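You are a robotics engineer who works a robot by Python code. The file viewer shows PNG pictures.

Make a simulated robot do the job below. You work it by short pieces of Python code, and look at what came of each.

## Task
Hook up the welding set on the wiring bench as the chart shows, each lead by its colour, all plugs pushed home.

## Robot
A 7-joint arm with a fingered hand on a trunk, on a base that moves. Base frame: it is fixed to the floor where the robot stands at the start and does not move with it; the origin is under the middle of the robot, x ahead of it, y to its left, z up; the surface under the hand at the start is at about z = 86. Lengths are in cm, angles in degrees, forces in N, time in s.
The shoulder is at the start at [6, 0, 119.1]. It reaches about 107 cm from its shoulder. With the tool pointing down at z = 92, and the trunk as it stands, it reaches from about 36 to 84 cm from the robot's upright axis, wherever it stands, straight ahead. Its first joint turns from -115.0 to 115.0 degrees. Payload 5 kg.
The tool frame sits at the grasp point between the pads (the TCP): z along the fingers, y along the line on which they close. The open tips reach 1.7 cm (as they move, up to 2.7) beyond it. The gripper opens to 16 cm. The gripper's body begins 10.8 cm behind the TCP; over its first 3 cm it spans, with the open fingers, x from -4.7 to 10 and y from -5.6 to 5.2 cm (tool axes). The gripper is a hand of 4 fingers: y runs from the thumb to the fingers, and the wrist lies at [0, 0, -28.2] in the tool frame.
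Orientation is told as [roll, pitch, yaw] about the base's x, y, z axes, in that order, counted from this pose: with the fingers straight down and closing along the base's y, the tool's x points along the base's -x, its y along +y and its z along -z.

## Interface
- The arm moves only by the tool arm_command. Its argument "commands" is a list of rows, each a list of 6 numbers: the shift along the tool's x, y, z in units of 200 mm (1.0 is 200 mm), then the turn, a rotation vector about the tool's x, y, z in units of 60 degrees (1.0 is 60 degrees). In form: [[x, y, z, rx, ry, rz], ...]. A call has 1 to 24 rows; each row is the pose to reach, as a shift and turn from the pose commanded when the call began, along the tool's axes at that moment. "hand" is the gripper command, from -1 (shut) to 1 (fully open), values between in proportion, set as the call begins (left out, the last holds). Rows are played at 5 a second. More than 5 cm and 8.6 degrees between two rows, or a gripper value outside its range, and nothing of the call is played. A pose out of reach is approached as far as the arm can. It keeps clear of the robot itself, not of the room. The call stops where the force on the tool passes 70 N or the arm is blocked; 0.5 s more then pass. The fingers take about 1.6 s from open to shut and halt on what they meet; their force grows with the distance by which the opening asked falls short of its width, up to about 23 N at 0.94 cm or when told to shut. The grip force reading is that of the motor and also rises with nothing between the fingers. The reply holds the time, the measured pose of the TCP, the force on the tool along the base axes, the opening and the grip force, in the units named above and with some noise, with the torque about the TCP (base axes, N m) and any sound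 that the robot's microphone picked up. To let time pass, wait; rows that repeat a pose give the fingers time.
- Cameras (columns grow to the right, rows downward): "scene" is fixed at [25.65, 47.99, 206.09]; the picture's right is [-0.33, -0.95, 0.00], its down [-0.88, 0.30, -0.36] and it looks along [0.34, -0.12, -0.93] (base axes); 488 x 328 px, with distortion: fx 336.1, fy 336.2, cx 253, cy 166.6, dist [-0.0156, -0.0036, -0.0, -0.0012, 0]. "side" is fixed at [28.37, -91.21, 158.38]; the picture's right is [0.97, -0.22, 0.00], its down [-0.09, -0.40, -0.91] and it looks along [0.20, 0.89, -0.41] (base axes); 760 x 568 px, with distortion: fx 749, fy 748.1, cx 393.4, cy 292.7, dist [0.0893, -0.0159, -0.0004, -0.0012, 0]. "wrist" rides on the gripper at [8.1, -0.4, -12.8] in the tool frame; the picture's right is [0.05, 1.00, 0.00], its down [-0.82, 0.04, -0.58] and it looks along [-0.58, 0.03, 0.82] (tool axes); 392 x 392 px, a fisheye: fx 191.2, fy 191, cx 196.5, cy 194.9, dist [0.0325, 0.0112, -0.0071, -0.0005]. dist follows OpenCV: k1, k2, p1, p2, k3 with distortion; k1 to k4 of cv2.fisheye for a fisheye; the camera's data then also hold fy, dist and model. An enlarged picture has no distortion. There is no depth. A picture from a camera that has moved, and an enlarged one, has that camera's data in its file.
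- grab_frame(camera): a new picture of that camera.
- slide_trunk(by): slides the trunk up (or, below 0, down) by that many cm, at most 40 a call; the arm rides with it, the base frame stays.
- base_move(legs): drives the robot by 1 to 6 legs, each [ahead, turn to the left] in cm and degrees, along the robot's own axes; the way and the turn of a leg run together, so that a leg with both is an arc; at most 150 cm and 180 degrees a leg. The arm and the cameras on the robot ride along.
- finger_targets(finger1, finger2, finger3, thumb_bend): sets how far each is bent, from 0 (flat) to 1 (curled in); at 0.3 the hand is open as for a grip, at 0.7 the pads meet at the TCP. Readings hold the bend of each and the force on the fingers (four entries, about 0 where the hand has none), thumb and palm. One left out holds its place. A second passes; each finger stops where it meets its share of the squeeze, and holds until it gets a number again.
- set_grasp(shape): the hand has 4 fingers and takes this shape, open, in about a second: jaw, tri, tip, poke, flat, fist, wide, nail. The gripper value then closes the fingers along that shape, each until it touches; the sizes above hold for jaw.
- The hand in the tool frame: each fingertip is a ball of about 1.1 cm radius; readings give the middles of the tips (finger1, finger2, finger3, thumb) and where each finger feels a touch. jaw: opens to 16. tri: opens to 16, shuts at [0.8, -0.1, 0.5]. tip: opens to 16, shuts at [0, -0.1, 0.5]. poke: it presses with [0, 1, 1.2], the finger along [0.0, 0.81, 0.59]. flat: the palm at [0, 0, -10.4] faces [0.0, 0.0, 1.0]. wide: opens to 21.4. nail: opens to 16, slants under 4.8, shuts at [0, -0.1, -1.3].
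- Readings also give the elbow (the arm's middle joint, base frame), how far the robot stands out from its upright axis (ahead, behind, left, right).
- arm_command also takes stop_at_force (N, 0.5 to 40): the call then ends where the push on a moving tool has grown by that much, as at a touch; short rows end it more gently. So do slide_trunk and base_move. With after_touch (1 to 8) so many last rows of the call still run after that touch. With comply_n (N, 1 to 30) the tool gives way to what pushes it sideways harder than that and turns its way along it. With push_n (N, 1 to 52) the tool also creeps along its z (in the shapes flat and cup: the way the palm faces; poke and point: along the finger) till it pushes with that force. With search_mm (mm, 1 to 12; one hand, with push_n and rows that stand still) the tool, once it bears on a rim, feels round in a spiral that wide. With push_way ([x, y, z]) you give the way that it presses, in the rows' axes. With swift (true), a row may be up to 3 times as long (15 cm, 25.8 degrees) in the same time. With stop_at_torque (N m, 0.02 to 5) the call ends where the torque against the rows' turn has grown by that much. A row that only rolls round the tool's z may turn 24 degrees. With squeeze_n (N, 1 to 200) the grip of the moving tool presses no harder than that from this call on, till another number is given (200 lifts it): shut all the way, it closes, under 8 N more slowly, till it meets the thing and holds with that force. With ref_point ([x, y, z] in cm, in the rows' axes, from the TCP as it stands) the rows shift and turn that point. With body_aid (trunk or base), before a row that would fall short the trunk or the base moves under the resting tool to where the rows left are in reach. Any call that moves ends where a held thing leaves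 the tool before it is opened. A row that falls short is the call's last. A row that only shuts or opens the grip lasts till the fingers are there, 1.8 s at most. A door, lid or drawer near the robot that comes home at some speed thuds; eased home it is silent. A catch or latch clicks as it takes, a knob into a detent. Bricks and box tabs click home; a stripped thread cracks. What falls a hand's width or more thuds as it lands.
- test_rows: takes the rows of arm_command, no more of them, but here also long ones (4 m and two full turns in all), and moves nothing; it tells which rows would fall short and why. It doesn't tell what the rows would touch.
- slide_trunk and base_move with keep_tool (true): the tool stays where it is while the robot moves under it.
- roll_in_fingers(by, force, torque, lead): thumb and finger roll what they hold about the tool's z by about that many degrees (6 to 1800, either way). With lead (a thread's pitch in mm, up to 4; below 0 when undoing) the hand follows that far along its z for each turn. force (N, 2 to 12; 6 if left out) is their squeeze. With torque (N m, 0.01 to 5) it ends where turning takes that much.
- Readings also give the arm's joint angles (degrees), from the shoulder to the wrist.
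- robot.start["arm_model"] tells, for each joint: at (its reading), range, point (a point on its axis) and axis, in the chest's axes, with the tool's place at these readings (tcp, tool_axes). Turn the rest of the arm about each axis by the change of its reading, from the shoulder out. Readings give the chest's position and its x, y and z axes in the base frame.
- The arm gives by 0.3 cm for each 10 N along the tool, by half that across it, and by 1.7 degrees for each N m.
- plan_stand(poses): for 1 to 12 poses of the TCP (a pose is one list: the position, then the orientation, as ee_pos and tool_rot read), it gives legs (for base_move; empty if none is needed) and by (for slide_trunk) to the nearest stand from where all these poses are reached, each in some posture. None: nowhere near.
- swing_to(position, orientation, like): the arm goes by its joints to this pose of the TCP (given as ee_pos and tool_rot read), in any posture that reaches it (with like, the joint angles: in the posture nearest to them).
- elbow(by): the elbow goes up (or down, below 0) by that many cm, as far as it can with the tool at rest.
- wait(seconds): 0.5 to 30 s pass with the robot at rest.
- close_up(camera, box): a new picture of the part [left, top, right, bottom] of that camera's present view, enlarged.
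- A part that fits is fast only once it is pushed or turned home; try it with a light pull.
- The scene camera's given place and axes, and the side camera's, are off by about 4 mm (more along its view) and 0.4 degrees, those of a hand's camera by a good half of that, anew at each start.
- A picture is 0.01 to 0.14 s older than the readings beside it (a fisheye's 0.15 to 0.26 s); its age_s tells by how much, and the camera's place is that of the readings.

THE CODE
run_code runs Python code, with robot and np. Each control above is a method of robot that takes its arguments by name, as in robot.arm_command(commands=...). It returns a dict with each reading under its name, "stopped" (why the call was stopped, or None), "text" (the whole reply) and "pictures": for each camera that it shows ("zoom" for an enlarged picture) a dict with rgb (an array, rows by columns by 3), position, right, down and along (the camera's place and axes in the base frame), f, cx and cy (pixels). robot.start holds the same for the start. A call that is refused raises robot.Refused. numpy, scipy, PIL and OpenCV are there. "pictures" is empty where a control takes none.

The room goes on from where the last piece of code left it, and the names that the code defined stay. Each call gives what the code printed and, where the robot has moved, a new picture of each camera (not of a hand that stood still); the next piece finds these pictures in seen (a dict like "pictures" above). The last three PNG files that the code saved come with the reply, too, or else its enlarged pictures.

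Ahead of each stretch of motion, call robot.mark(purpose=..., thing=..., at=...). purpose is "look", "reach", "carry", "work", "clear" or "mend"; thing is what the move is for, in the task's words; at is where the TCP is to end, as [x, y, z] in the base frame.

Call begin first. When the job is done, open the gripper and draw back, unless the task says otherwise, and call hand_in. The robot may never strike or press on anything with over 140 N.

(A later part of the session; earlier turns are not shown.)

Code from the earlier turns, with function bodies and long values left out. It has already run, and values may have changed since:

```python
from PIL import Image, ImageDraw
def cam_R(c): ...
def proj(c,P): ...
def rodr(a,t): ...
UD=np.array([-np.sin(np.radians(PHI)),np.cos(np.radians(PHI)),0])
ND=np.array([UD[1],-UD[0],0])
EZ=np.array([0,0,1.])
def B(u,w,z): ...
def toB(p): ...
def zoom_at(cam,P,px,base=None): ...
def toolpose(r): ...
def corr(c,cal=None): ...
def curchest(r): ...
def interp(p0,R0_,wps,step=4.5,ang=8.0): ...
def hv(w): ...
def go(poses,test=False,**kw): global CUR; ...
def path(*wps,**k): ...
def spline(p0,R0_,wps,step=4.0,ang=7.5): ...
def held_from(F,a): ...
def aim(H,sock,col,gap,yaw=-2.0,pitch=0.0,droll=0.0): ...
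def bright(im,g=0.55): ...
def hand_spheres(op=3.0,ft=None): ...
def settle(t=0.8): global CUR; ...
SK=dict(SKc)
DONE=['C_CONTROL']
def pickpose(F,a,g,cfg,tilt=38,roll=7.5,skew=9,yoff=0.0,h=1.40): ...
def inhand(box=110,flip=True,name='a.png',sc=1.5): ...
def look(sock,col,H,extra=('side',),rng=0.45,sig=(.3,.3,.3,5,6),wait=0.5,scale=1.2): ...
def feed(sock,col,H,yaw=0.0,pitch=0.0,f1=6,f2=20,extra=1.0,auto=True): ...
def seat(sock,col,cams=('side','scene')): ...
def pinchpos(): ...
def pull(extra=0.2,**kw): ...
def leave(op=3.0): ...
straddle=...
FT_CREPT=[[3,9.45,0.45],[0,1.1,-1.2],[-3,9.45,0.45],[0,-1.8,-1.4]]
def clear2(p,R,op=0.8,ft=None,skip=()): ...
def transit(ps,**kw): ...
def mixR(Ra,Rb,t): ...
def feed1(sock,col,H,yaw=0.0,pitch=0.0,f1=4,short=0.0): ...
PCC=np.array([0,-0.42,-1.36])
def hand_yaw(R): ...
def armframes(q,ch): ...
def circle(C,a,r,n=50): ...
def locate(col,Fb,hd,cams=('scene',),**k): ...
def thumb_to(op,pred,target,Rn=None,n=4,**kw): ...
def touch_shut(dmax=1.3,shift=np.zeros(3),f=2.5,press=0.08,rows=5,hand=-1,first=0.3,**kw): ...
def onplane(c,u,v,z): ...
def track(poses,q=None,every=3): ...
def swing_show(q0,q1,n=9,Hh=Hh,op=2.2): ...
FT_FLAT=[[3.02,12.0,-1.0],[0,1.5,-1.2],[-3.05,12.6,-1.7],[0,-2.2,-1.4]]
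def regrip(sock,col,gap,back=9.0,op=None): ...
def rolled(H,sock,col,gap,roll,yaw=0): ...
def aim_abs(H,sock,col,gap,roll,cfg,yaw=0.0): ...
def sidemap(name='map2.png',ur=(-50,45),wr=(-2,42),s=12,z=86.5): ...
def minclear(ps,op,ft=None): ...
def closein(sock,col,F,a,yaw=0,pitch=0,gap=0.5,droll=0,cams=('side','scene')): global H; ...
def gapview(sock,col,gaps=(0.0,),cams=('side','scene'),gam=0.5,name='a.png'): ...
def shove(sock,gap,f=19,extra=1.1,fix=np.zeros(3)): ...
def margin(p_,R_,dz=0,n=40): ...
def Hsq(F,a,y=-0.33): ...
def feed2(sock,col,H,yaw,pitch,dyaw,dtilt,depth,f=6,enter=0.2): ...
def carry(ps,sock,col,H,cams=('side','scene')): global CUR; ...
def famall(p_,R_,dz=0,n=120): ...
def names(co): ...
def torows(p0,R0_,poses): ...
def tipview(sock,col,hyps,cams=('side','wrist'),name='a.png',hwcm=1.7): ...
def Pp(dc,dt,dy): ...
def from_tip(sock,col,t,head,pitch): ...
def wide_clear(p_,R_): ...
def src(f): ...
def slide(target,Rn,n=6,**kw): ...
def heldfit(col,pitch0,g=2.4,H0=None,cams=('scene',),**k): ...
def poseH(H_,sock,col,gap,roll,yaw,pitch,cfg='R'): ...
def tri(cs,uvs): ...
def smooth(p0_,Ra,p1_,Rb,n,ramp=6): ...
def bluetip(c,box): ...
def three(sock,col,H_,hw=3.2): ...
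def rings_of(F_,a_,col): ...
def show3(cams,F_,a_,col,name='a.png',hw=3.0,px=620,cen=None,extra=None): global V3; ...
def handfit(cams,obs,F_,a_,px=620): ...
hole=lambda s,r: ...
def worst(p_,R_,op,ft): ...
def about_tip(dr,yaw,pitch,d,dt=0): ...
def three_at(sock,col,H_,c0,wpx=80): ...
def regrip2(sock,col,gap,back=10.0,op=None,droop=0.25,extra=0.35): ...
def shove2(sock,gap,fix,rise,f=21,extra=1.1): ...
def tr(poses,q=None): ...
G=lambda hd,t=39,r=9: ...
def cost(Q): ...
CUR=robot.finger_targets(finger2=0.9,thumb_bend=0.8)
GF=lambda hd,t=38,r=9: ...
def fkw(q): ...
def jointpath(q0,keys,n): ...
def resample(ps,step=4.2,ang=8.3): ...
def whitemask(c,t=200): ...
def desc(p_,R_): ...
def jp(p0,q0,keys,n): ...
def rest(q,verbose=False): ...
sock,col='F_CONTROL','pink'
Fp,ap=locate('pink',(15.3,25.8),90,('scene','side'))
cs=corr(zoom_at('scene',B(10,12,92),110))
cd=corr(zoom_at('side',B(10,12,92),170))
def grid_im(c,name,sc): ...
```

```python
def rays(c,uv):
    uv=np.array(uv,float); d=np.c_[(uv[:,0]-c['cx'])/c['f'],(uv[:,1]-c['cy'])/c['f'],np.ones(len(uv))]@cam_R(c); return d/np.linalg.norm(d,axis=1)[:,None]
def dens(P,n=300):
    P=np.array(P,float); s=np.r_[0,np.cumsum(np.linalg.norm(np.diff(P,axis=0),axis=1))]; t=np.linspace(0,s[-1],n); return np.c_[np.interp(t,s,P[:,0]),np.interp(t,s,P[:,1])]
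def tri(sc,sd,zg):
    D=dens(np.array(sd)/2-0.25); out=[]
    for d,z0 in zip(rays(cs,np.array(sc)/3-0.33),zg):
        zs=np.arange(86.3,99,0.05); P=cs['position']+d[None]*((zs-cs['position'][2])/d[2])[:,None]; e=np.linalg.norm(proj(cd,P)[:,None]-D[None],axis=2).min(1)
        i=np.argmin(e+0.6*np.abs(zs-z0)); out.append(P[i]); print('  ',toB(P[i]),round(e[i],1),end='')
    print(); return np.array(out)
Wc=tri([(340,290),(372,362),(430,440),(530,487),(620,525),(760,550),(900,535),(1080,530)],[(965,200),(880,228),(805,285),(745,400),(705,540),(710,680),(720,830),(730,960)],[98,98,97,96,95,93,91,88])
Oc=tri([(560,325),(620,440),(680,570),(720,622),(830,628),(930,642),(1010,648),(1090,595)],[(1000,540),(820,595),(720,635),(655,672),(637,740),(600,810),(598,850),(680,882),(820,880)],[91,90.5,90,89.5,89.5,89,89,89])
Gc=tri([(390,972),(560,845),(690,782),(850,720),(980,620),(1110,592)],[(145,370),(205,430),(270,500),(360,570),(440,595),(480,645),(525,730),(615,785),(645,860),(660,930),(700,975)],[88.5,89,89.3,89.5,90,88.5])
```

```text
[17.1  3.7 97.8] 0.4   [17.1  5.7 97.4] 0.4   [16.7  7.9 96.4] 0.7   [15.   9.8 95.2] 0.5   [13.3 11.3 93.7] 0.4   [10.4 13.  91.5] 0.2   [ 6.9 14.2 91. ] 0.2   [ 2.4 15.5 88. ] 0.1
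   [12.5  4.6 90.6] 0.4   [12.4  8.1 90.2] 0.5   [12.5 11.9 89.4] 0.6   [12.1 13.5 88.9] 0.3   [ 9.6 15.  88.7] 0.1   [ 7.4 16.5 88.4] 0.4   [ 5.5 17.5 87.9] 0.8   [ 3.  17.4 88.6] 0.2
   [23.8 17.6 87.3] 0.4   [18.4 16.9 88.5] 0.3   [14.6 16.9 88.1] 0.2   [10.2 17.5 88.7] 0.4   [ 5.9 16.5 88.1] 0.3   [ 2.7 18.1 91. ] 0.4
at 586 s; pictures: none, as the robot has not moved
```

```python
def d3(P,n=80):
    s=np.r_[0,np.cumsum(np.linalg.norm(np.diff(P,axis=0),axis=1))]; t=np.linspace(0,s[-1],n); return np.c_[[np.interp(t,s,P[:,i]) for i in range(3)]].T
Gc[-1]=B(2.7,17.0,88.0)
CORDS={'white':(d3(Wc),0.33),'orange':(d3(Oc),0.42),'green':(d3(Gc),0.35)}
def cordclear(p_,R_,op,ft):
    S=hand_spheres(op,ft); P=S[:,:3]@R_.T+p_; o={}
    for k,(C,r) in CORDS.items():
        d=np.linalg.norm(P[:,None]-C[None],axis=2).min(1)-S[:,3]-r; i=d.argmin(); o[k]=(round(float(d[i]),1),S[i,:3].round(0).tolist())
    return o
for sk in (0,-4,6):
    pk=pickpose(Fp,ap,2.8,'F',37,9.5,skew=sk); print(sk,'open',cordclear(*pk,3.2,FT_FLAT)); print('   shut',cordclear(*pk,1.3,[[3,10.6,-0.15],[0,1.5,-1.1],[-3,10.5,0],[0,-2,-1.4]]))
    print('   tips',[toB(pk[0]+pk[1]@np.array(x)) for x in ([3,12.4,-1.5],[-3,12.4,-1.5],[-3,10.5,0])])
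pk=pickpose(Fp,ap,2.8,'F',37,9.5,skew=0)
Hk=(np.array([1.85,-0.3,0.9]),np.array([0.83,0,0.558]))
for roll in (0,4,8,12):
    ph,Rh=aim_abs(Hk,'W_FEEDER','pink',-0.7,roll,'F',-3); print(roll,clear2(ph,Rh,1.35,FT_FLAT),cordclear(ph,Rh,1.35,FT_FLAT)['white'])
    ax=np.cross(Rh[:,1],ND); ax/=np.linalg.norm(ax); Rn=rodr(ax,-np.radians(10-hand_yaw(Rh)))@Rh; pn=SK['W_FEEDER']-ND*4.2-EZ*0.4-Rn@PCC
    print('   regrip',clear2(pn,Rn,3.2,FT_FLAT),cordclear(pn,Rn,3.2,FT_FLAT)['white'])
pkR=pickpose(Fp,ap,2.8,'R',37,9.5,skew=0); print('R',cordclear(*pkR,3.2,FT_FLAT))
```

```text
0 open {'white': (1.0, [-3.0, 10.0, -4.0]), 'orange': (-1.1, [-3.0, 12.0, -3.0]), 'green': (1.1, [-3.0, 9.0, -6.0])}
   shut {'white': (2.5, [-3.0, 8.0, -5.0]), 'orange': (0.3, [-3.0, 9.0, -3.0]), 'green': (-0.3, [-3.0, 8.0, -4.0])}
   tips [array([17.9, 14.4, 91.7]), array([13.4, 12.6, 88.2]), array([13.9, 14.5, 86.7])]
-4 open {'white': (1.2, [-3.0, 9.0, -5.0]), 'orange': (-0.7, [-3.0, 11.0, -3.0]), 'green': (1.2, [-3.0, 9.0, -6.0])}
   shut {'white': (2.5, [-3.0, 7.0, -6.0]), 'orange': (0.6, [-3.0, 9.0, -3.0]), 'green': (-0.3, [-3.0, 8.0, -4.0])}
   tips [array([18.7, 14.8, 91.7]), array([14.3, 12.7, 88.2]), array([14.6, 14.6, 86.7])]
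6 open {'white': (0.8, [-3.0, 10.0, -4.0]), 'orange': (-0.9, [-3.0, 12.0, -3.0]), 'green': (0.9, [-3.0, 9.0, -5.0])}
   shut {'white': (2.4, [-3.0, 8.0, -4.0]), 'orange': (-0.0, [-3.0, 9.0, -2.0]), 'green': (-0.5, [-3.0, 8.0, -4.0])}
   tips [array([16.7, 13.9, 91.7]), array([12.1, 12.6, 88.2]), array([12.7, 14.4, 86.7])]
0 {'table': 10.31, 'panel': -0.09, 'plug': (2.1, 'W_COOLER'), 'cord': (2.7, 'W_COOLER')} (2.9, [0.0, -6.0, -4.0])
   regrip {'table': 9.07, 'panel': 2.27, 'plug': (1.2, 'W_COOLER'), 'cord': (1.7, 'W_COOLER')} (1.8, [0.0, -6.0, -4.0])
4 {'table': 11.21, 'panel': -0.1, 'plug': (1.8, 'W_COOLER'), 'cord': (2.3, 'W_COOLER')} (2.5, [0.0, -6.0, -4.0])
   regrip {'table': 9.95, 'panel': 2.27, 'plug': (1.0, 'W_COOLER'), 'cord': (1.3, 'W_COOLER')} (1.5, [0.0, -6.0, -4.0])
8 {'table': 11.23, 'panel': -0.11, 'plug': (1.4, 'W_COOLER'), 'cord': (1.9, 'W_COOLER')} (2.1, [0.0, -6.0, -4.0])
   regrip {'table': 9.88, 'panel': 2.27, 'plug': (0.7, 'W_COOLER'), 'cord': (0.8, 'W_COOLER')} (1.1, [0.0, -7.0, -5.0])
12 {'table': 10.98, 'panel': -0.12, 'plug': (1.1, 'W_COOLER'), 'cord': (1.5, 'W_COOLER')} (1.7, [0.0, -6.0, -5.0])
   regrip {'table': 9.6, 'panel': 2.27, 'plug': (0.5, 'W_COOLER'), 'cord': (0.3, 'W_COOLER')} (0.7, [0.0, -8.0, -6.0])
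R {'white': (3.1, [0.0, -8.0, -6.0]), 'orange': (1.7, [0.0, -8.0, -6.0]), 'green': (-0.3, [0.0, -7.0, -5.0])}
at 586 s; pictures: none, as the robot has not moved
```

```python
Pk=np.array([SK['F_CONTROL']-ND*4.1,B(-9.3,8,97),B(-7.8,13,95),B(-5,19,92),B(-1,23,89),B(5,24,87.5),Fp-ap*4.1]); CORDS['pink']=(d3(Pk),0.33)
pk=pickpose(Fp,ap,2.8,'F',37,9.5,skew=-2); hov=(pk[0]+EZ*1.7,pk[1])
p,R=toolpose(CUR); w0=(p-ND*1.7+EZ*2.9,R)
wps=[(B(-4,13,103),mixR(R,pk[1],0.3)),(B(6,22.5,101),mixR(R,pk[1],0.75)),(pk[0]+EZ*8.5,pk[1]),(pk[0]+EZ*4.5,pk[1]),hov]
lv=[(p,R)]*2+interp(p,R,[(*w0,1.7)]); ps=spline(*w0,wps)
Q=tr(lv+ps); print(len(ps),Q[-1],cost(Q),np.abs(np.diff(Q,axis=0)).max())
for x in ps: print(toB(x[0]),clear2(*x,3.2,FT_FLAT),{k:v[0] for k,v in cordclear(*x,3.2,FT_FLAT).items()})
print(go((lv[2:]+ps),test=True))
Hk=(np.array([1.85,-0.3,0.9]),np.array([0.83,0,0.558])); pj,Rj=aim_abs(Hk,'W_FEEDER','pink',2.0,7,'F',-3)
ps4=spline(*pk,[(pk[0]+EZ*7,pk[1]),(B(10,20,100),GF(65,37,9)),(B(8,12,100),GF(15,36,8)),(pj,Rj)]); Q4=tr(ps4,Q[-1]); print(Q4[::3],Q4[-1],cost(Q4))
```

```text
15 [ 26.4  39.1  18.7 114.2  24.9  51.  -72.7] [25.3 37.3 18.4 19.2 21.2 47.6 72.4] 6.323640320061912
[ -8.1   6.7 101.1] {'table': 13.86, 'panel': 5.16, 'plug': (3.4, 'F_CONTROL'), 'cord': (2.3, 'F_CONTROL')} {'white': 12.0, 'orange': 14.7, 'green': 15.1, 'pink': 2.7}
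[ -6.8   8.9 102.1] {'table': 14.61, 'panel': 6.22, 'plug': (5.9, 'F_CONTROL'), 'cord': (3.6, 'F_CONTROL')} {'white': 12.9, 'orange': 15.8, 'green': 16.4, 'pink': 4.1}
[ -5.4  11.1 102.8] {'table': 15.09, 'panel': 7.19, 'plug': (8.4, 'F_CONTROL'), 'cord': (5.1, 'F_CONTROL')} {'white': 13.4, 'orange': 16.7, 'green': 17.1, 'pink': 5.3}
[ -4.   13.1 103. ] {'table': 15.19, 'panel': 7.86, 'plug': (9, ''), 'cord': (6.9, 'F_CONTROL')} {'white': 13.5, 'orange': 15.8, 'green': 16.2, 'pink': 6.1}
[ -2.5  14.9 102.9] {'table': 15.03, 'panel': 8.32, 'plug': (9, ''), 'cord': (8.9, 'F_CONTROL')} {'white': 13.5, 'orange': 14.7, 'green': 15.2, 'pink': 6.8}
[ -0.9  16.7 102.7] {'table': 14.8, 'panel': 8.73, 'plug': (9, ''), 'cord': (9, '')} {'white': 13.4, 'orange': 13.9, 'green': 14.5, 'pink': 7.6}
[  0.7  18.4 102.4] {'table': 14.5, 'panel': 9.1, 'plug': (9, ''), 'cord': (9, '')} {'white': 13.2, 'orange': 13.3, 'green': 14.0, 'pink': 8.4}
[  2.4  20.  102. ] {'table': 14.15, 'panel': 9.48, 'plug': (9, ''), 'cord': (9, '')} {'white': 12.7, 'orange': 12.8, 'green': 13.5, 'pink': 9.3}
[  4.2  21.4 101.5] {'table': 13.76, 'panel': 9.91, 'plug': (9, ''), 'cord': (9, '')} {'white': 11.6, 'orange': 12.5, 'green': 13.3, 'pink': 10.2}
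[  6.1  22.6 101. ] {'table': 13.35, 'panel': 10.33, 'plug': (9, ''), 'cord': (9, '')} {'white': 10.2, 'orange': 12.7, 'green': 13.2, 'pink': 11.1}
[ 8.8 23.8 99.9] {'table': 12.48, 'panel': 10.89, 'plug': (9, ''), 'cord': (7.7, 'W_COOLER')} {'white': 7.9, 'orange': 12.5, 'green': 12.0, 'pink': 11.3}
[11.7 24.8 98.1] {'table': 10.96, 'panel': 11.49, 'plug': (8.5, 'W_COOLER'), 'cord': (5.2, 'W_COOLER')} {'white': 5.0, 'orange': 9.9, 'green': 10.8, 'pink': 9.9}
[13.5 25.4 95.8] {'table': 8.96, 'panel': 11.79, 'plug': (8.2, 'W_COOLER'), 'cord': (3.9, 'W_COOLER')} {'white': 2.3, 'orange': 6.8, 'green': 9.0, 'pink': 7.9}
[13.6 25.4 92.3] {'table': 5.48, 'panel': 11.77, 'plug': (7.3, 'W_PLUS'), 'cord': (3.6, 'W_PLUS')} {'white': -0.2, 'orange': 3.2, 'green': 5.7, 'pink': 4.6}
[13.6 25.4 88.4] {'table': 1.62, 'panel': 11.77, 'plug': (6.9, 'W_PLUS'), 'cord': (2.1, 'W_PLUS')} {'white': 0.6, 'orange': -0.0, 'green': 2.5, 'pink': 1.8}
every row is in reach
fingertips at the last pose, as now bent (base frame): [[50.9, 58.3, 91.6], [44.9, 51.8, 89.7], [53.5, 54.2, 88.0], [41.8, 50.2, 89.2]]
[[ 26.4  39.1  18.7 114.2  24.9  51.  -72.7]
 [ 27.4  27.8  18.5 118.3  28.5  54.1 -66.2]
 [ 27.3  20.1  16.3 122.7  41.7  45.7 -53.7]
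 [ 23.8  16.9  15.2 126.3  57.8  30.4 -39.9]
 [ 17.1  16.1  14.5 127.1  72.7  11.7 -22.2]
 [-29.2  22.6 -29.4 119.9  57.4   8.5  25.1]] [-45.9  42.  -51.7 105.7  50.5  22.5  50.4] [ 75.   49.3  70.6  35.   73.2  74.4 123.1]
at 586 s; pictures: scene, wrist, side
```

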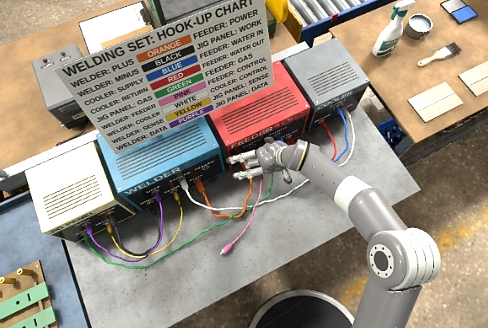

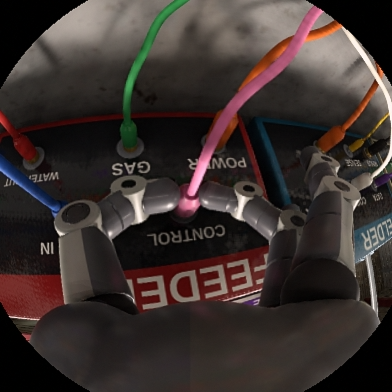

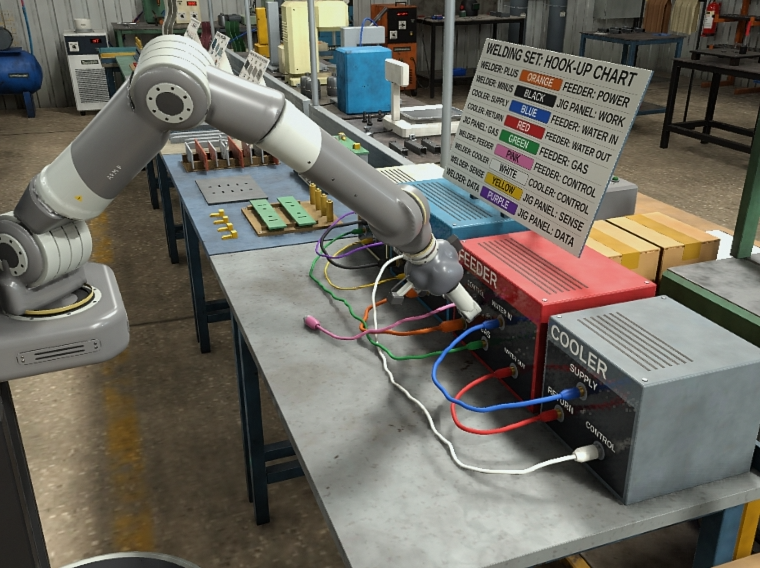

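```python
wps=[(B(-4,13,103),mixR(R,pk[1],0.3)),(B(6,23,101),mixR(R,pk[1],0.75)),(pk[0]+EZ*8.5-ND*1.5+UD*0.3,pk[1]),(pk[0]+EZ*5.3-ND*1.3+UD*0.5,pk[1]),(pk[0]+EZ*3.0-ND*0.3+UD*0.2,pk[1])]
ps=spline(*w0,wps)+[hov]
fine=interp(*ps[-6],ps[-5:],step=0.5); print({k:min(cordclear(*x,3.2,FT_FLAT)[k][0] for x in fine) for k in CORDS})
robot.mark(purpose='clear',thing='pink plug in FEEDER CONTROL',at=w0[0].tolist())
go(lv,hand=hv(3.2))
robot.mark(purpose='reach',thing='second pink plug',at=pk[0].tolist())
if not CUR['stopped']: transit(spline(*toolpose(CUR),wps)+[hov])
settle(0.3)
F,a=locate('pink',toB(Fp)[:2],104.4,('scene','side','wrist')); straddle(F,a,'pink')
```

```text
{'white': 0.5, 'orange': -0.0, 'green': 2.5, 'pink': 1.8}
t 589.4 stop None | B [ -9.3   4.6 100. ] rot [14.1, -35.1, 10.2] F [-0.6, -0.1, -0.2] M [0.01, 0.0, 0.0] w 3.25 g 0.1 q [  50   37   35   99   10   26 -140]
    ["joints allow a turn about the tool's z of: [360.0, -80.0]"]
t 592.9 stop None | B [13.7 25.7 88.2] rot [12.1, 36.5, -57.6] F [0.4, 0.4, -0.3] M [0.01, -0.01, 0.0] w 3.25 g 0.1 q [ 28  40  20 114  24  50 -72]
    ["joints allow a turn about the tool's z of: [320.0, -170.0]"]
pink face B [15.4 26.3 87. ] head 104.4 pitch -0.2 sd [0.  0.  0.  0.3 0.4] n [48, 38, 61] {}
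at 593 s; pictures: scene, wrist, side, fit.png, a.png
```

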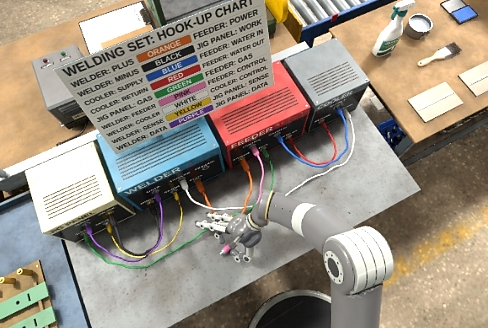

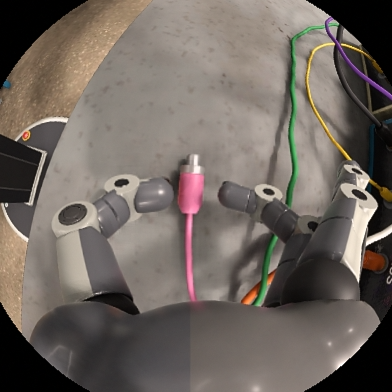

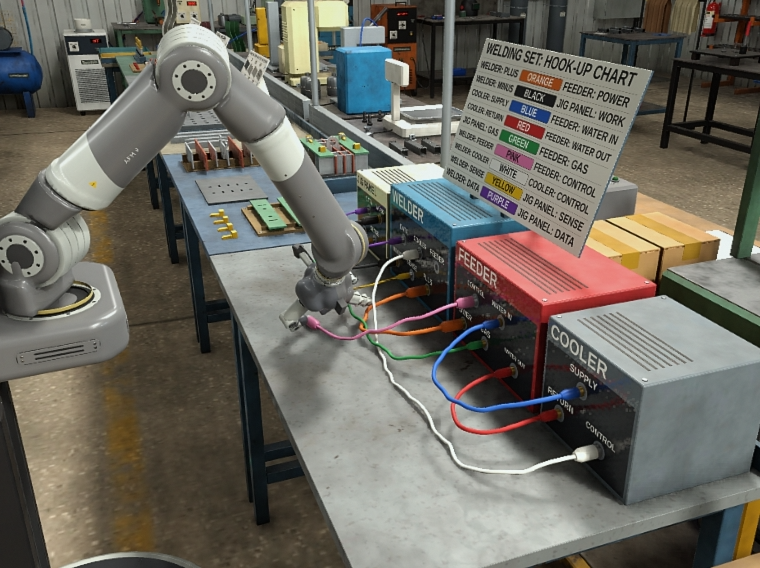

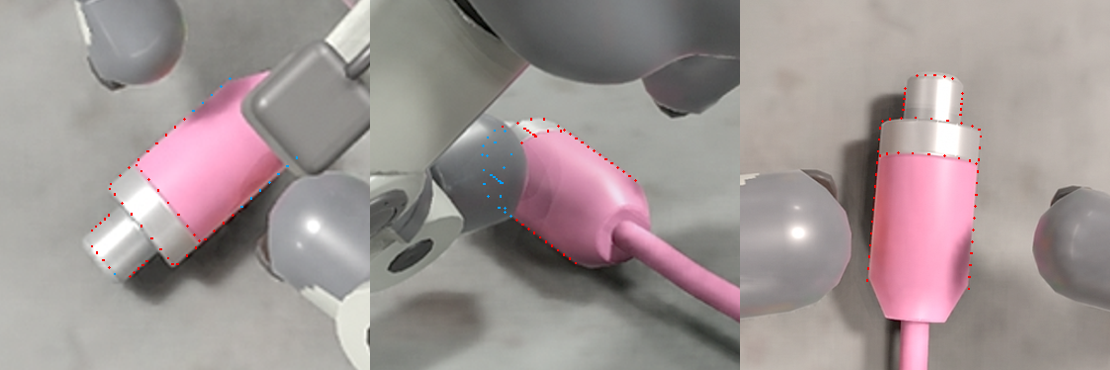

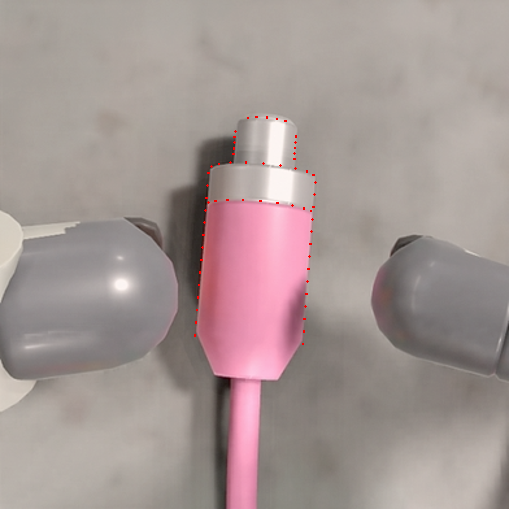

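```python
np.set_printoptions(precision=2,suppress=True,linewidth=170)
p,R=toolpose(CUR); d=pk[0]-p; yh=R[:,1]*[1,1,0]; yh/=np.linalg.norm(yh); print(toB(p),'along',d@a,'across',d@yh)
shift=a*(d@a)+yh*0.14; shift[2]=0
touch_shut(dmax=2.4,shift=shift,first=0.8)
zw=inhand(flip=False); print(held_from(F,a))
```

```text
[13.75 25.61 88.16] along -0.23511036182951095 across 0.11842793452711882
t 595.0 stop stopped in row 8: the force on the tool changed by as much as was asked; the commanded pose now lies on the row's line, as far along as the tool got | B [13.49 25.24 86.83] rot [12.2, 36.3, -57.6] F [-1.2, 0.0, -0.4] M [-0.02, 0.0, 0.01] w 3.18 g 0.0 q [ 28  42  20 114  24  49 -73]
    ["joints allow a turn about the tool's z of: [320.0, -160.0]", "stopped in row 8: the force on the tool changed by as much as was asked; the commanded pose now lies on the row's line, as far along as the tool got"]
[91.87 88.14 87.9  87.44] [0.0, 0.0, 0.0, 0.1, 0.0, 0.0]
t 597.5 stop None | B [13.34 25.19 86.81] rot [12.7, 36.4, -57.3] F [1.0, -0.3, 2.6] M [0.03, -0.33, -0.03] w 1.01 g 22.9 q [ 28  42  20 114  25  49 -73]
    ['mean force: [0.8, 0.11, 1.52]', 'touch: [-, [0.18, 0.88, -0.45], [-3.53, 10.33, 0.75], [-0.12, -1.16, -0.55]]', "joints allow a turn about the tool's z of: [320.0, -160.0]"]
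[[3.03, 9.91, 0.21], [-0.05, 1.48, -1.09], [-2.99, 10.53, -0.04], [0.0, -2.11, -1.29]] [0.0, 17.9, 2.7, 0.1, 17.8, 0.0] [0.23, 0.72, 0.19, 0.57]
[[13.05 23.74 87.9 ]
 [11.95 27.14 87.45]]
(array([ 1.95, -0.43,  1.01]), array([0.79, 0.04, 0.61]))
at 598 s; pictures: scene, wrist, side, a.png
```

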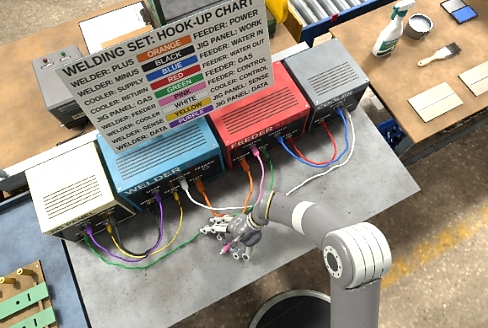

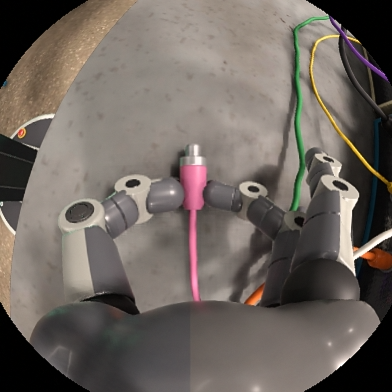

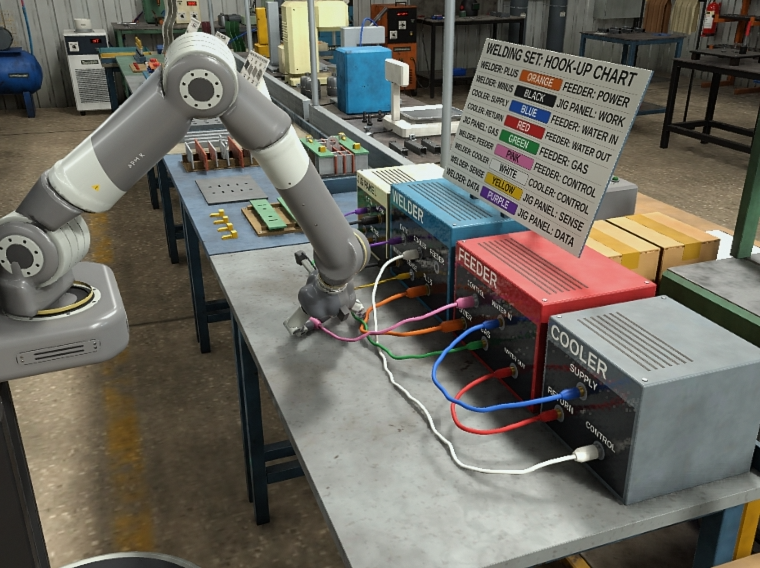

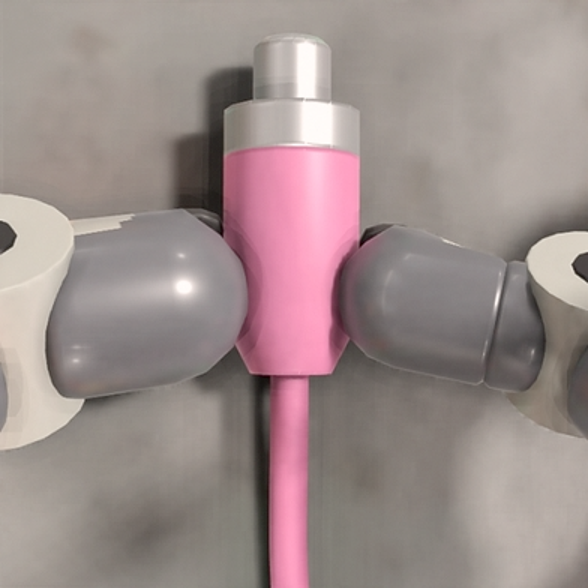

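```python
np.set_printoptions(precision=1,suppress=True,linewidth=170)
F,a=locate('pink',toB(F)[:2],106,('scene','side','wrist')); H=Hsq(F,a,y=-0.3); print(held_from(F,a),H)
sock,col='W_FEEDER','pink'; p,R=toolpose(CUR); ch=curchest(CUR); del CORDS['pink']
lift=interp(p,R,[(p+EZ*1.6,R,0.8),(p+EZ*5.0,R,1.7)]); res=[]
for roll in (5,8):
  pj,Rj=aim_abs(H,sock,col,2.0,roll,'F',-2.0)
  for t1,r1,t2,r2 in ((37,9,36,8),(30,9,28,8),(28,15,25,15),(37,18,37,18),(42,5,44,3),(30,0,28,0),(25,20,22,22),(44,15,46,15)):
    ps=lift+spline(*lift[-1],[(B(12,24,97),GF(90,(37+t1)/2,9.5)),(B(9.5,19,100.5),GF(50,t1,r1)),(B(8,11.5,100.5),GF(12,t2,r2)),(pj,Rj)],step=3.3)
    Q=tr(ps); cc=min(cordclear(*x,1.3,CUR['fingertips'])['white'][0] for x in ps)
    print(roll,(t1,r1,t2,r2),len(ps),Q[-1],cost(Q).sum().round(),np.abs(np.diff(Q,axis=0)).max().round(),cc)
```

```text
pink face B [15.3 26.2 87. ] head 108.5 pitch 0.1 sd [0.  0.  0.  0.2 0.4] n [49, 2, 50] {}
(array([ 1.9, -0.3,  1. ]), array([ 0.8, -0. ,  0.6])) (array([ 1.9, -0.3,  1. ]), array([0.8, 0. , 0.6]))
5 (37, 9, 36, 8) 19 [-39.1  36.8 -42.  108.7  56.9  13.7  44.2] 468.0 22.0 1.1
5 (30, 9, 28, 8) 20 [-29.6  32.9 -29.7 108.7  25.2   8.3  74.2] 442.0 16.0 1.0
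5 (28, 15, 25, 15) 20 [-29.7  32.9 -29.8 108.7  25.5   8.4  73.9] 528.0 19.0 1.0
5 (37, 18, 37, 18) 20 [-20.4  30.7 -18.1 108.6 162.1  -8.  -58.1] 580.0 24.0 1.1
5 (42, 5, 44, 3) 19 [-20.3  30.7 -17.9 108.7 161.4  -8.  -57.5] 461.0 21.0 1.1
5 (30, 0, 28, 0) 20 [-29.3  32.8 -29.3 108.7  23.7   8.2  75.6] 401.0 14.0 1.0
5 (25, 20, 22, 22) 21 [-30.2  33.1 -30.4 108.7  27.7   8.6  71.9] 596.0 23.0 1.0
5 (44, 15, 46, 15) 20 [-20.2  30.7 -17.8 108.6 161.1  -8.  -57.1] 611.0 34.0 1.1
8 (37, 9, 36, 8) 19 [-43.8  39.4 -47.1 108.3  54.7  14.7  47.1] 484.0 22.0 1.1
8 (30, 9, 28, 8) 20 [-34.9  34.7 -35.  108.3  22.2   9.2  77.7] 456.0 16.0 1.0
8 (28, 15, 25, 15) 20 [-35.1  34.8 -35.1 108.3  22.7   9.3  77.2] 521.0 19.0 1.0
8 (37, 18, 37, 18) 20 [-25.8  31.9 -23.3 108.2 161.   -9.1 -55.8] 569.0 24.0 1.1
8 (42, 5, 44, 3) 20 [-25.6  31.9 -23.  108.2 160.1  -9.1 -54.9] 477.0 20.0 1.0
8 (30, 0, 28, 0) 20 [-34.5  34.6 -34.5 108.3  20.2   9.1  79.6] 419.0 14.0 1.0
8 (25, 20, 22, 22) 21 [-35.6  35.  -35.8 108.3  25.2   9.5  74.9] 592.0 22.0 1.0
8 (44, 15, 46, 15) 20 [-26.3  32.  -23.9 108.2 163.2  -9.  -57.9] 600.0 34.0 1.0
at 598 s; pictures: fit.png
```

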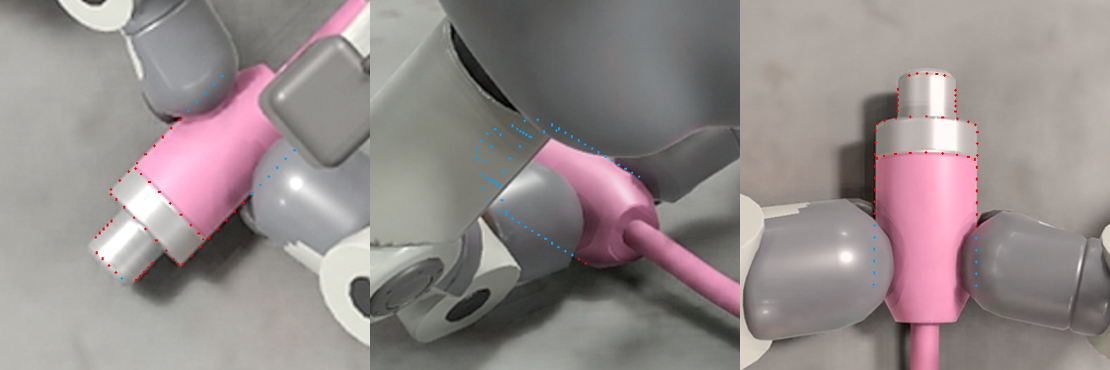

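```python
np.set_printoptions(precision=2,suppress=True,linewidth=170)
pj,Rj=aim_abs(H,sock,col,2.0,5,'F',-3.0)
ps=lift+spline(*lift[-1],[(B(12,24,97),GF(90,34,7)),(B(9.5,19,100.5),GF(50,30,1)),(B(8,11.5,100.3),GF(12,29,0)),(pj,Rj)],step=3.3)
mc=minclear(ps[5:],1.3,CUR['fingertips']); t=go(ps,test=True); print(len(ps),mc,t[:60],tr(ps)[-1])
if t.startswith('every') and mc['panel']>0.5 and mc['plug'][0]>0.3:
    F,a=carry(ps,sock,col,H)
    if F is not None: print(held_from(F,a))
```

```text
20 {'table': 8.98, 'panel': 1.99, 'plug': (3.0, 'W_COOLER'), 'cord': (2.3, 'W_COOLER')} every row is in reach
fingertips at the last pose, as now be [-31.49  33.48 -31.58 108.5   25.71   8.87  75.12]
t 602.2 stop None | B [ 7.74  4.79 97.65] rot [6.4, 35.9, -171.0] F [0.3, 0.5, -0.1] M [0.0, -0.03, 0.03] w 0.9 g 10.3 q [-32  34 -32 108  26  10  75]
    ['touch: [-, [0.07, 0.79, -0.41], -, [-0.12, -1.23, -0.41]]', "joints allow a turn about the tool's z of: [140.0, -330.0]"]
[[2.94, 9.47, 0.47], [-0.05, 1.48, -1.09], [-2.99, 9.53, 0.43], [0.0, -2.11, -1.29]] [0.0, 17.5, 0.0, 0.0, 16.8, 0.0]
[[3.04, 12.26, -1.31], [-0.05, 1.48, -1.09], [-3.06, 12.19, -1.27], [0.0, -2.11, -1.29]] [0.0, 10.5, 0.0, 0.1, 10.1, 0.0]
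rings [('W_FEEDER', 60)] fix [-0.11 -0.04  0.    0.05 -0.06 -0.03] rms 0.004
pink face B [ 8.06  2.56 97.8 ] head -0.4 pitch 1.3 sd [0.01 0.   0.01 0.26 0.43] n [51, 44, 23] {}
tip - socket (u,w,z) [ 0.01  1.99 -0.18]
(array([ 2.01, -0.48,  1.01]), array([ 0.82, -0.04,  0.57]))
at 603 s; pictures: scene, wrist, side, fit.png
```

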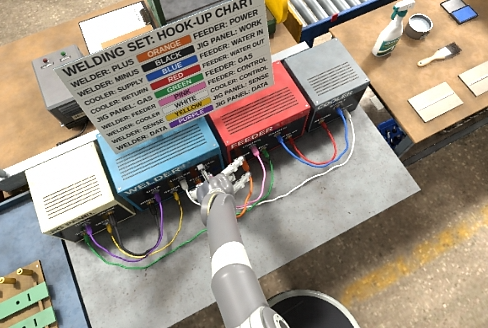

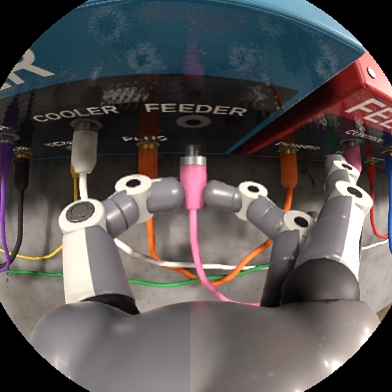

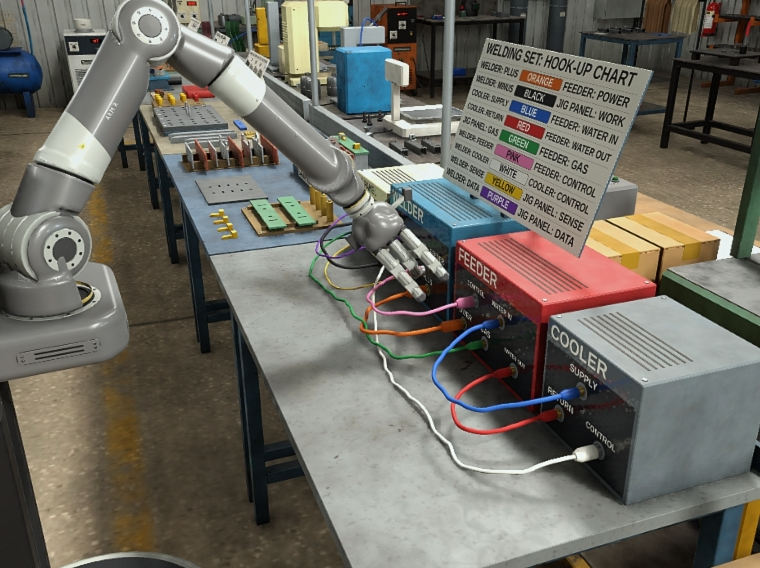

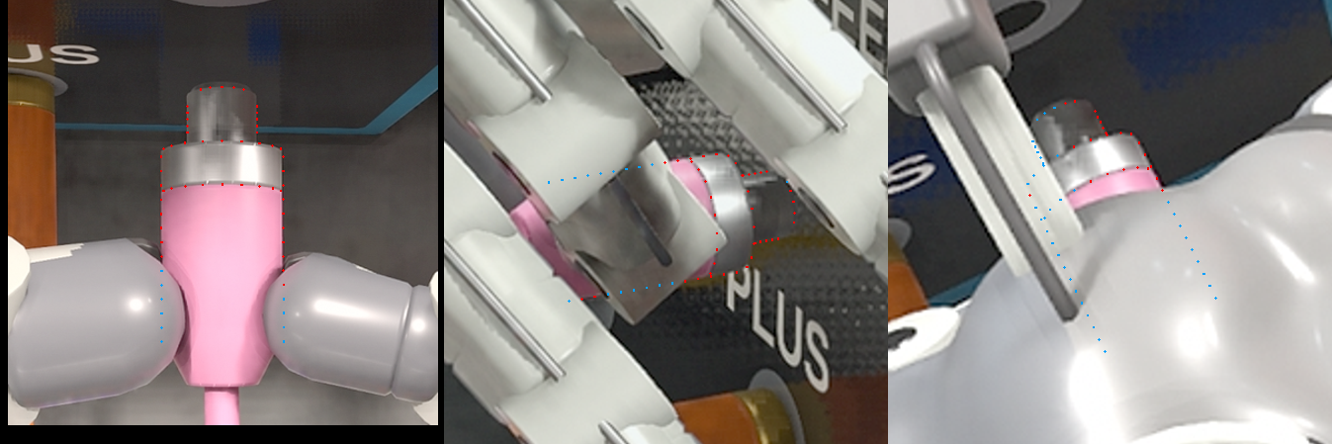

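```python
H=held_from(F,a)
ph,Rh=aim(H,sock,col,-0.9,yaw=-1.5,pitch=1.0); print(clear2(ph,Rh,1.35,CUR['fingertips']),hand_yaw(Rh))
robot.mark(purpose='work',thing='pink plug into WELDER FEEDER',at=ph.tolist())
F,a=closein(sock,col,F,a,yaw=-1.5,pitch=1.0,gap=0.45); print(CUR['fingertips'],CUR['finger forces'],held_from(F,a))
```

```text
{'table': 10.95, 'panel': 0.41, 'plug': (1.6, 'W_COOLER'), 'cord': (2.2, 'W_COOLER')} 4.213615035354291
H (array([ 2.01, -0.48,  1.01]), array([ 0.82, -0.04,  0.57])) at the catch {'table': 10.95, 'panel': 0.76, 'plug': (1.7, 'W_COOLER'), 'cord': (2.2, 'W_COOLER')} 4.2
t 604.2 stop None | B [ 7.96  3.21 97.55] rot [6.4, 35.8, -172.2] F [-0.4, 1.0, 0.3] M [-0.01, 0.0, -0.04] w 12.74 g 10.7 q [-33  36 -34 104  25  13  76]
    ['touch: [-, [-0.07, 0.83, -0.52], -, [-0.26, -1.21, -0.49]]', "joints allow a turn about the tool's z of: [140.0, -320.0]"]
rings [('W_FEEDER', 49)] fix [-0.2   0.09  0.07 -0.05 -0.04 -0.06] rms 0.005
pink face B [ 8.26  0.96 97.76] head -1.7 pitch 2.0 sd [0.01 0.01 0.01 0.29 0.44] n [51, 45, 23] {}
tip - socket (u,w,z) [ 0.2   0.39 -0.21]
[[3.06, 11.9, -0.93], [-0.05, 1.48, -1.09], [-3.01, 12.41, -1.39], [0.0, -2.11, -1.29]] [0.0, 10.5, 0.1, 0.0, 10.0, 0.0] (array([ 1.86, -0.55,  0.97]), array([ 0.83, -0.04,  0.56]))
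at 604 s; pictures: scene, wrist, side, fit.png
```

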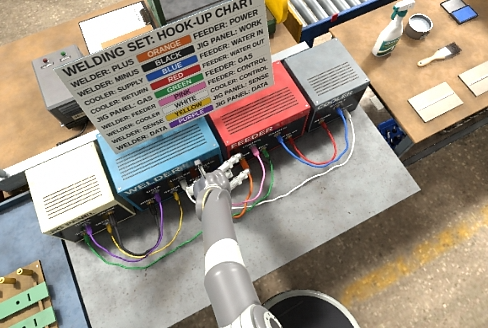

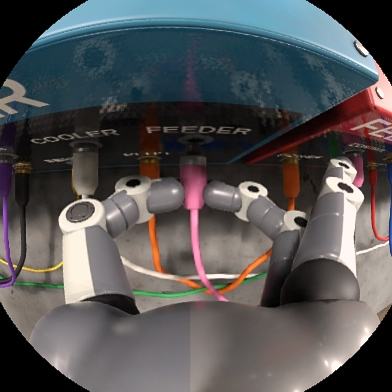

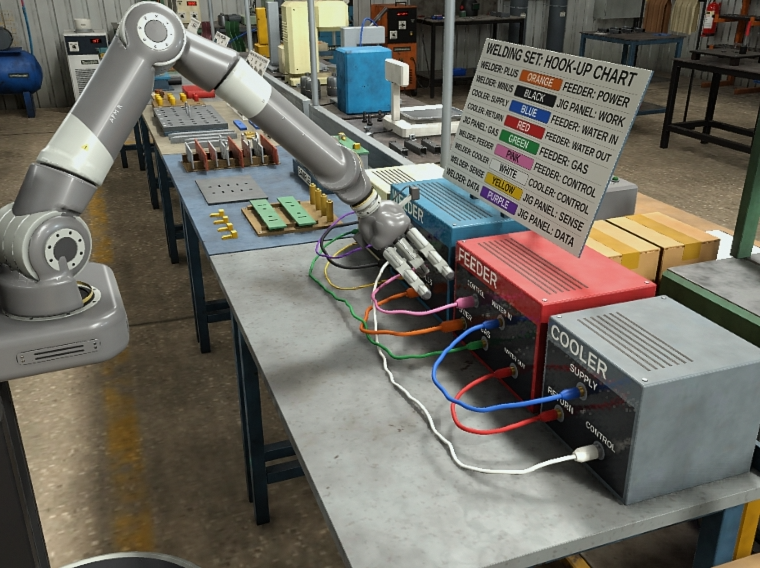

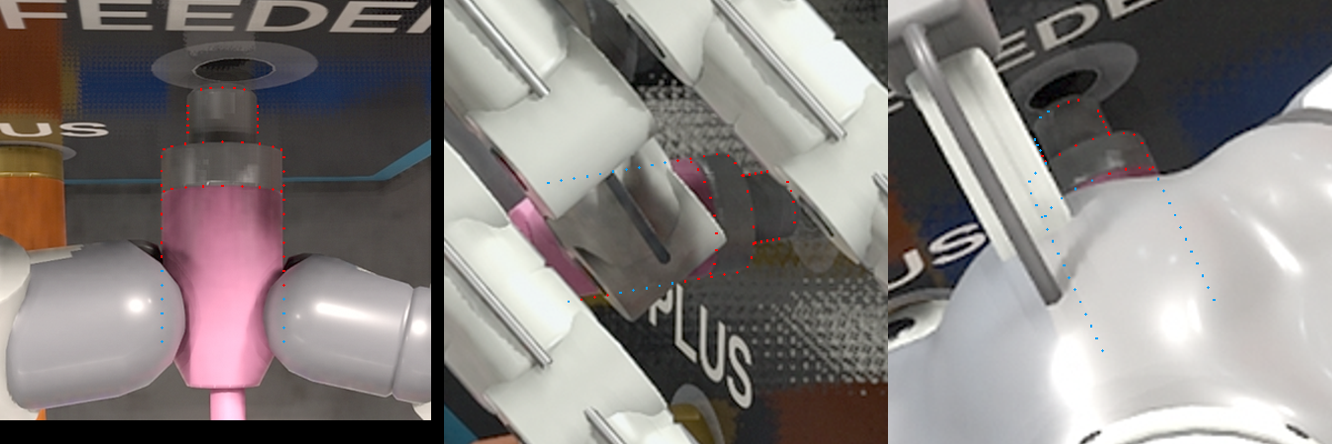

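```python
H=held_from(F,a)
pt,Rt=aim(H,sock,col,0.25,yaw=-1.5,pitch=1.5); go(path((pt,Rt,0.2),ang=2),stop_at_force=5)
F,a,_=look(sock,col,H,('side','scene'),wait=0.3); print(held_from(F,a))
```

```text
t 605.2 stop None | B [ 7.63  2.94 97.86] rot [6.8, 35.1, -172.0] F [-0.3, 0.8, -1.0] M [-0.06, -0.03, -0.01] w 12.74 g 10.4 q [-33  37 -35 104  25  15  75]
    ['touch: [-, [-0.05, 0.81, -0.64], -, [-0.16, -1.19, -0.47]]', "joints allow a turn about the tool's z of: [140.0, -320.0]"]
rings [('W_FEEDER', 53)] fix [-0.19 -0.    0.08  0.08 -0.05 -0.03] rms 0.007
pink face B [ 7.85  0.78 98.03] head -1.7 pitch 0.9 sd [0.01 0.01 0.01 0.31 0.4 ] n [51, 45, 22] {}
tip - socket (u,w,z) [-0.22  0.21  0.04]
(array([ 1.96, -0.57,  1.  ]), array([ 0.83, -0.04,  0.56]))
at 605 s; pictures: scene, wrist, side, fit.png
```

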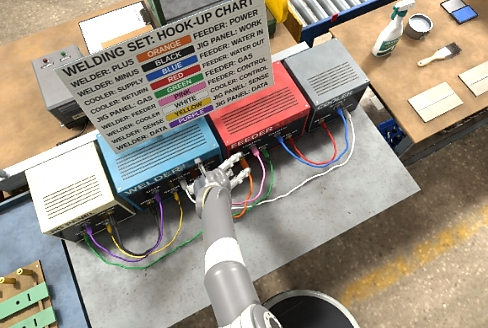

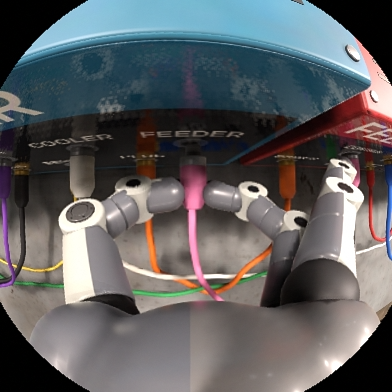

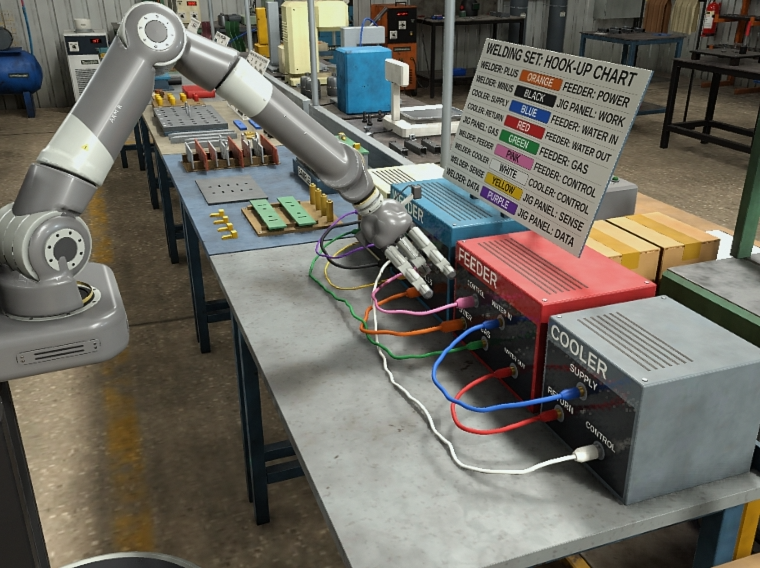

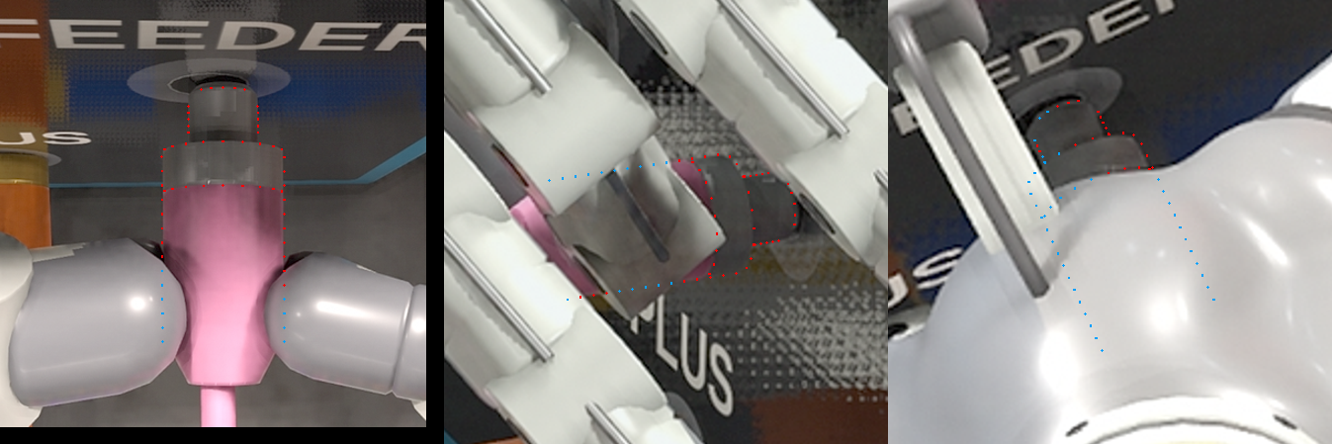

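```python
H=held_from(F,a); p,R=toolpose(CUR); p1=p+UD*0.14-EZ*0.02
ps=[(p+UD*0.07,R),(p1,R),(p1,R)]+interp(p1,R,[(p1+ND*1.0,R,0.17)])
go(ps,stop_at_force=7); print(CUR['finger forces'],toB(CUR['ee_pos'])-toB(p))
F,a,_=look(sock,col,H,('side','scene'),wait=0.2); print(held_from(F,a))
```

```text
t 607.3 stop None | B [ 7.88  2.3  97.8 ] rot [6.9, 35.0, -171.9] F [-5.1, -0.3, 0.7] M [0.04, -0.01, 0.02] w 12.7 g 10.8 q [-33  38 -35 102  24  16  76]
    ['touch: [-, [-0.05, 0.78, -0.31], -, [-0.07, -1.18, -0.36]]', "joints allow a turn about the tool's z of: [140.0, -320.0]"]
[0.0, 11.0, 0.1, 0.1, 10.4, 0.1] [ 0.46 -0.71  0.02]
rings [('W_FEEDER', 38)] fix [-0.06  0.05  0.05  0.01 -0.05 -0.1 ] rms 0.018
pink face B [ 8.07  0.17 97.97] head -1.4 pitch 4.4 sd [0.01 0.01 0.01 0.31 0.39] n [50, 46, 21] {}
tip - socket (u,w,z) [ 0.01 -0.39  0.04]
(array([ 1.93, -0.41,  0.93]), array([ 0.86, -0.04,  0.51]))
at 607 s; pictures: scene, wrist, side, fit.png
```

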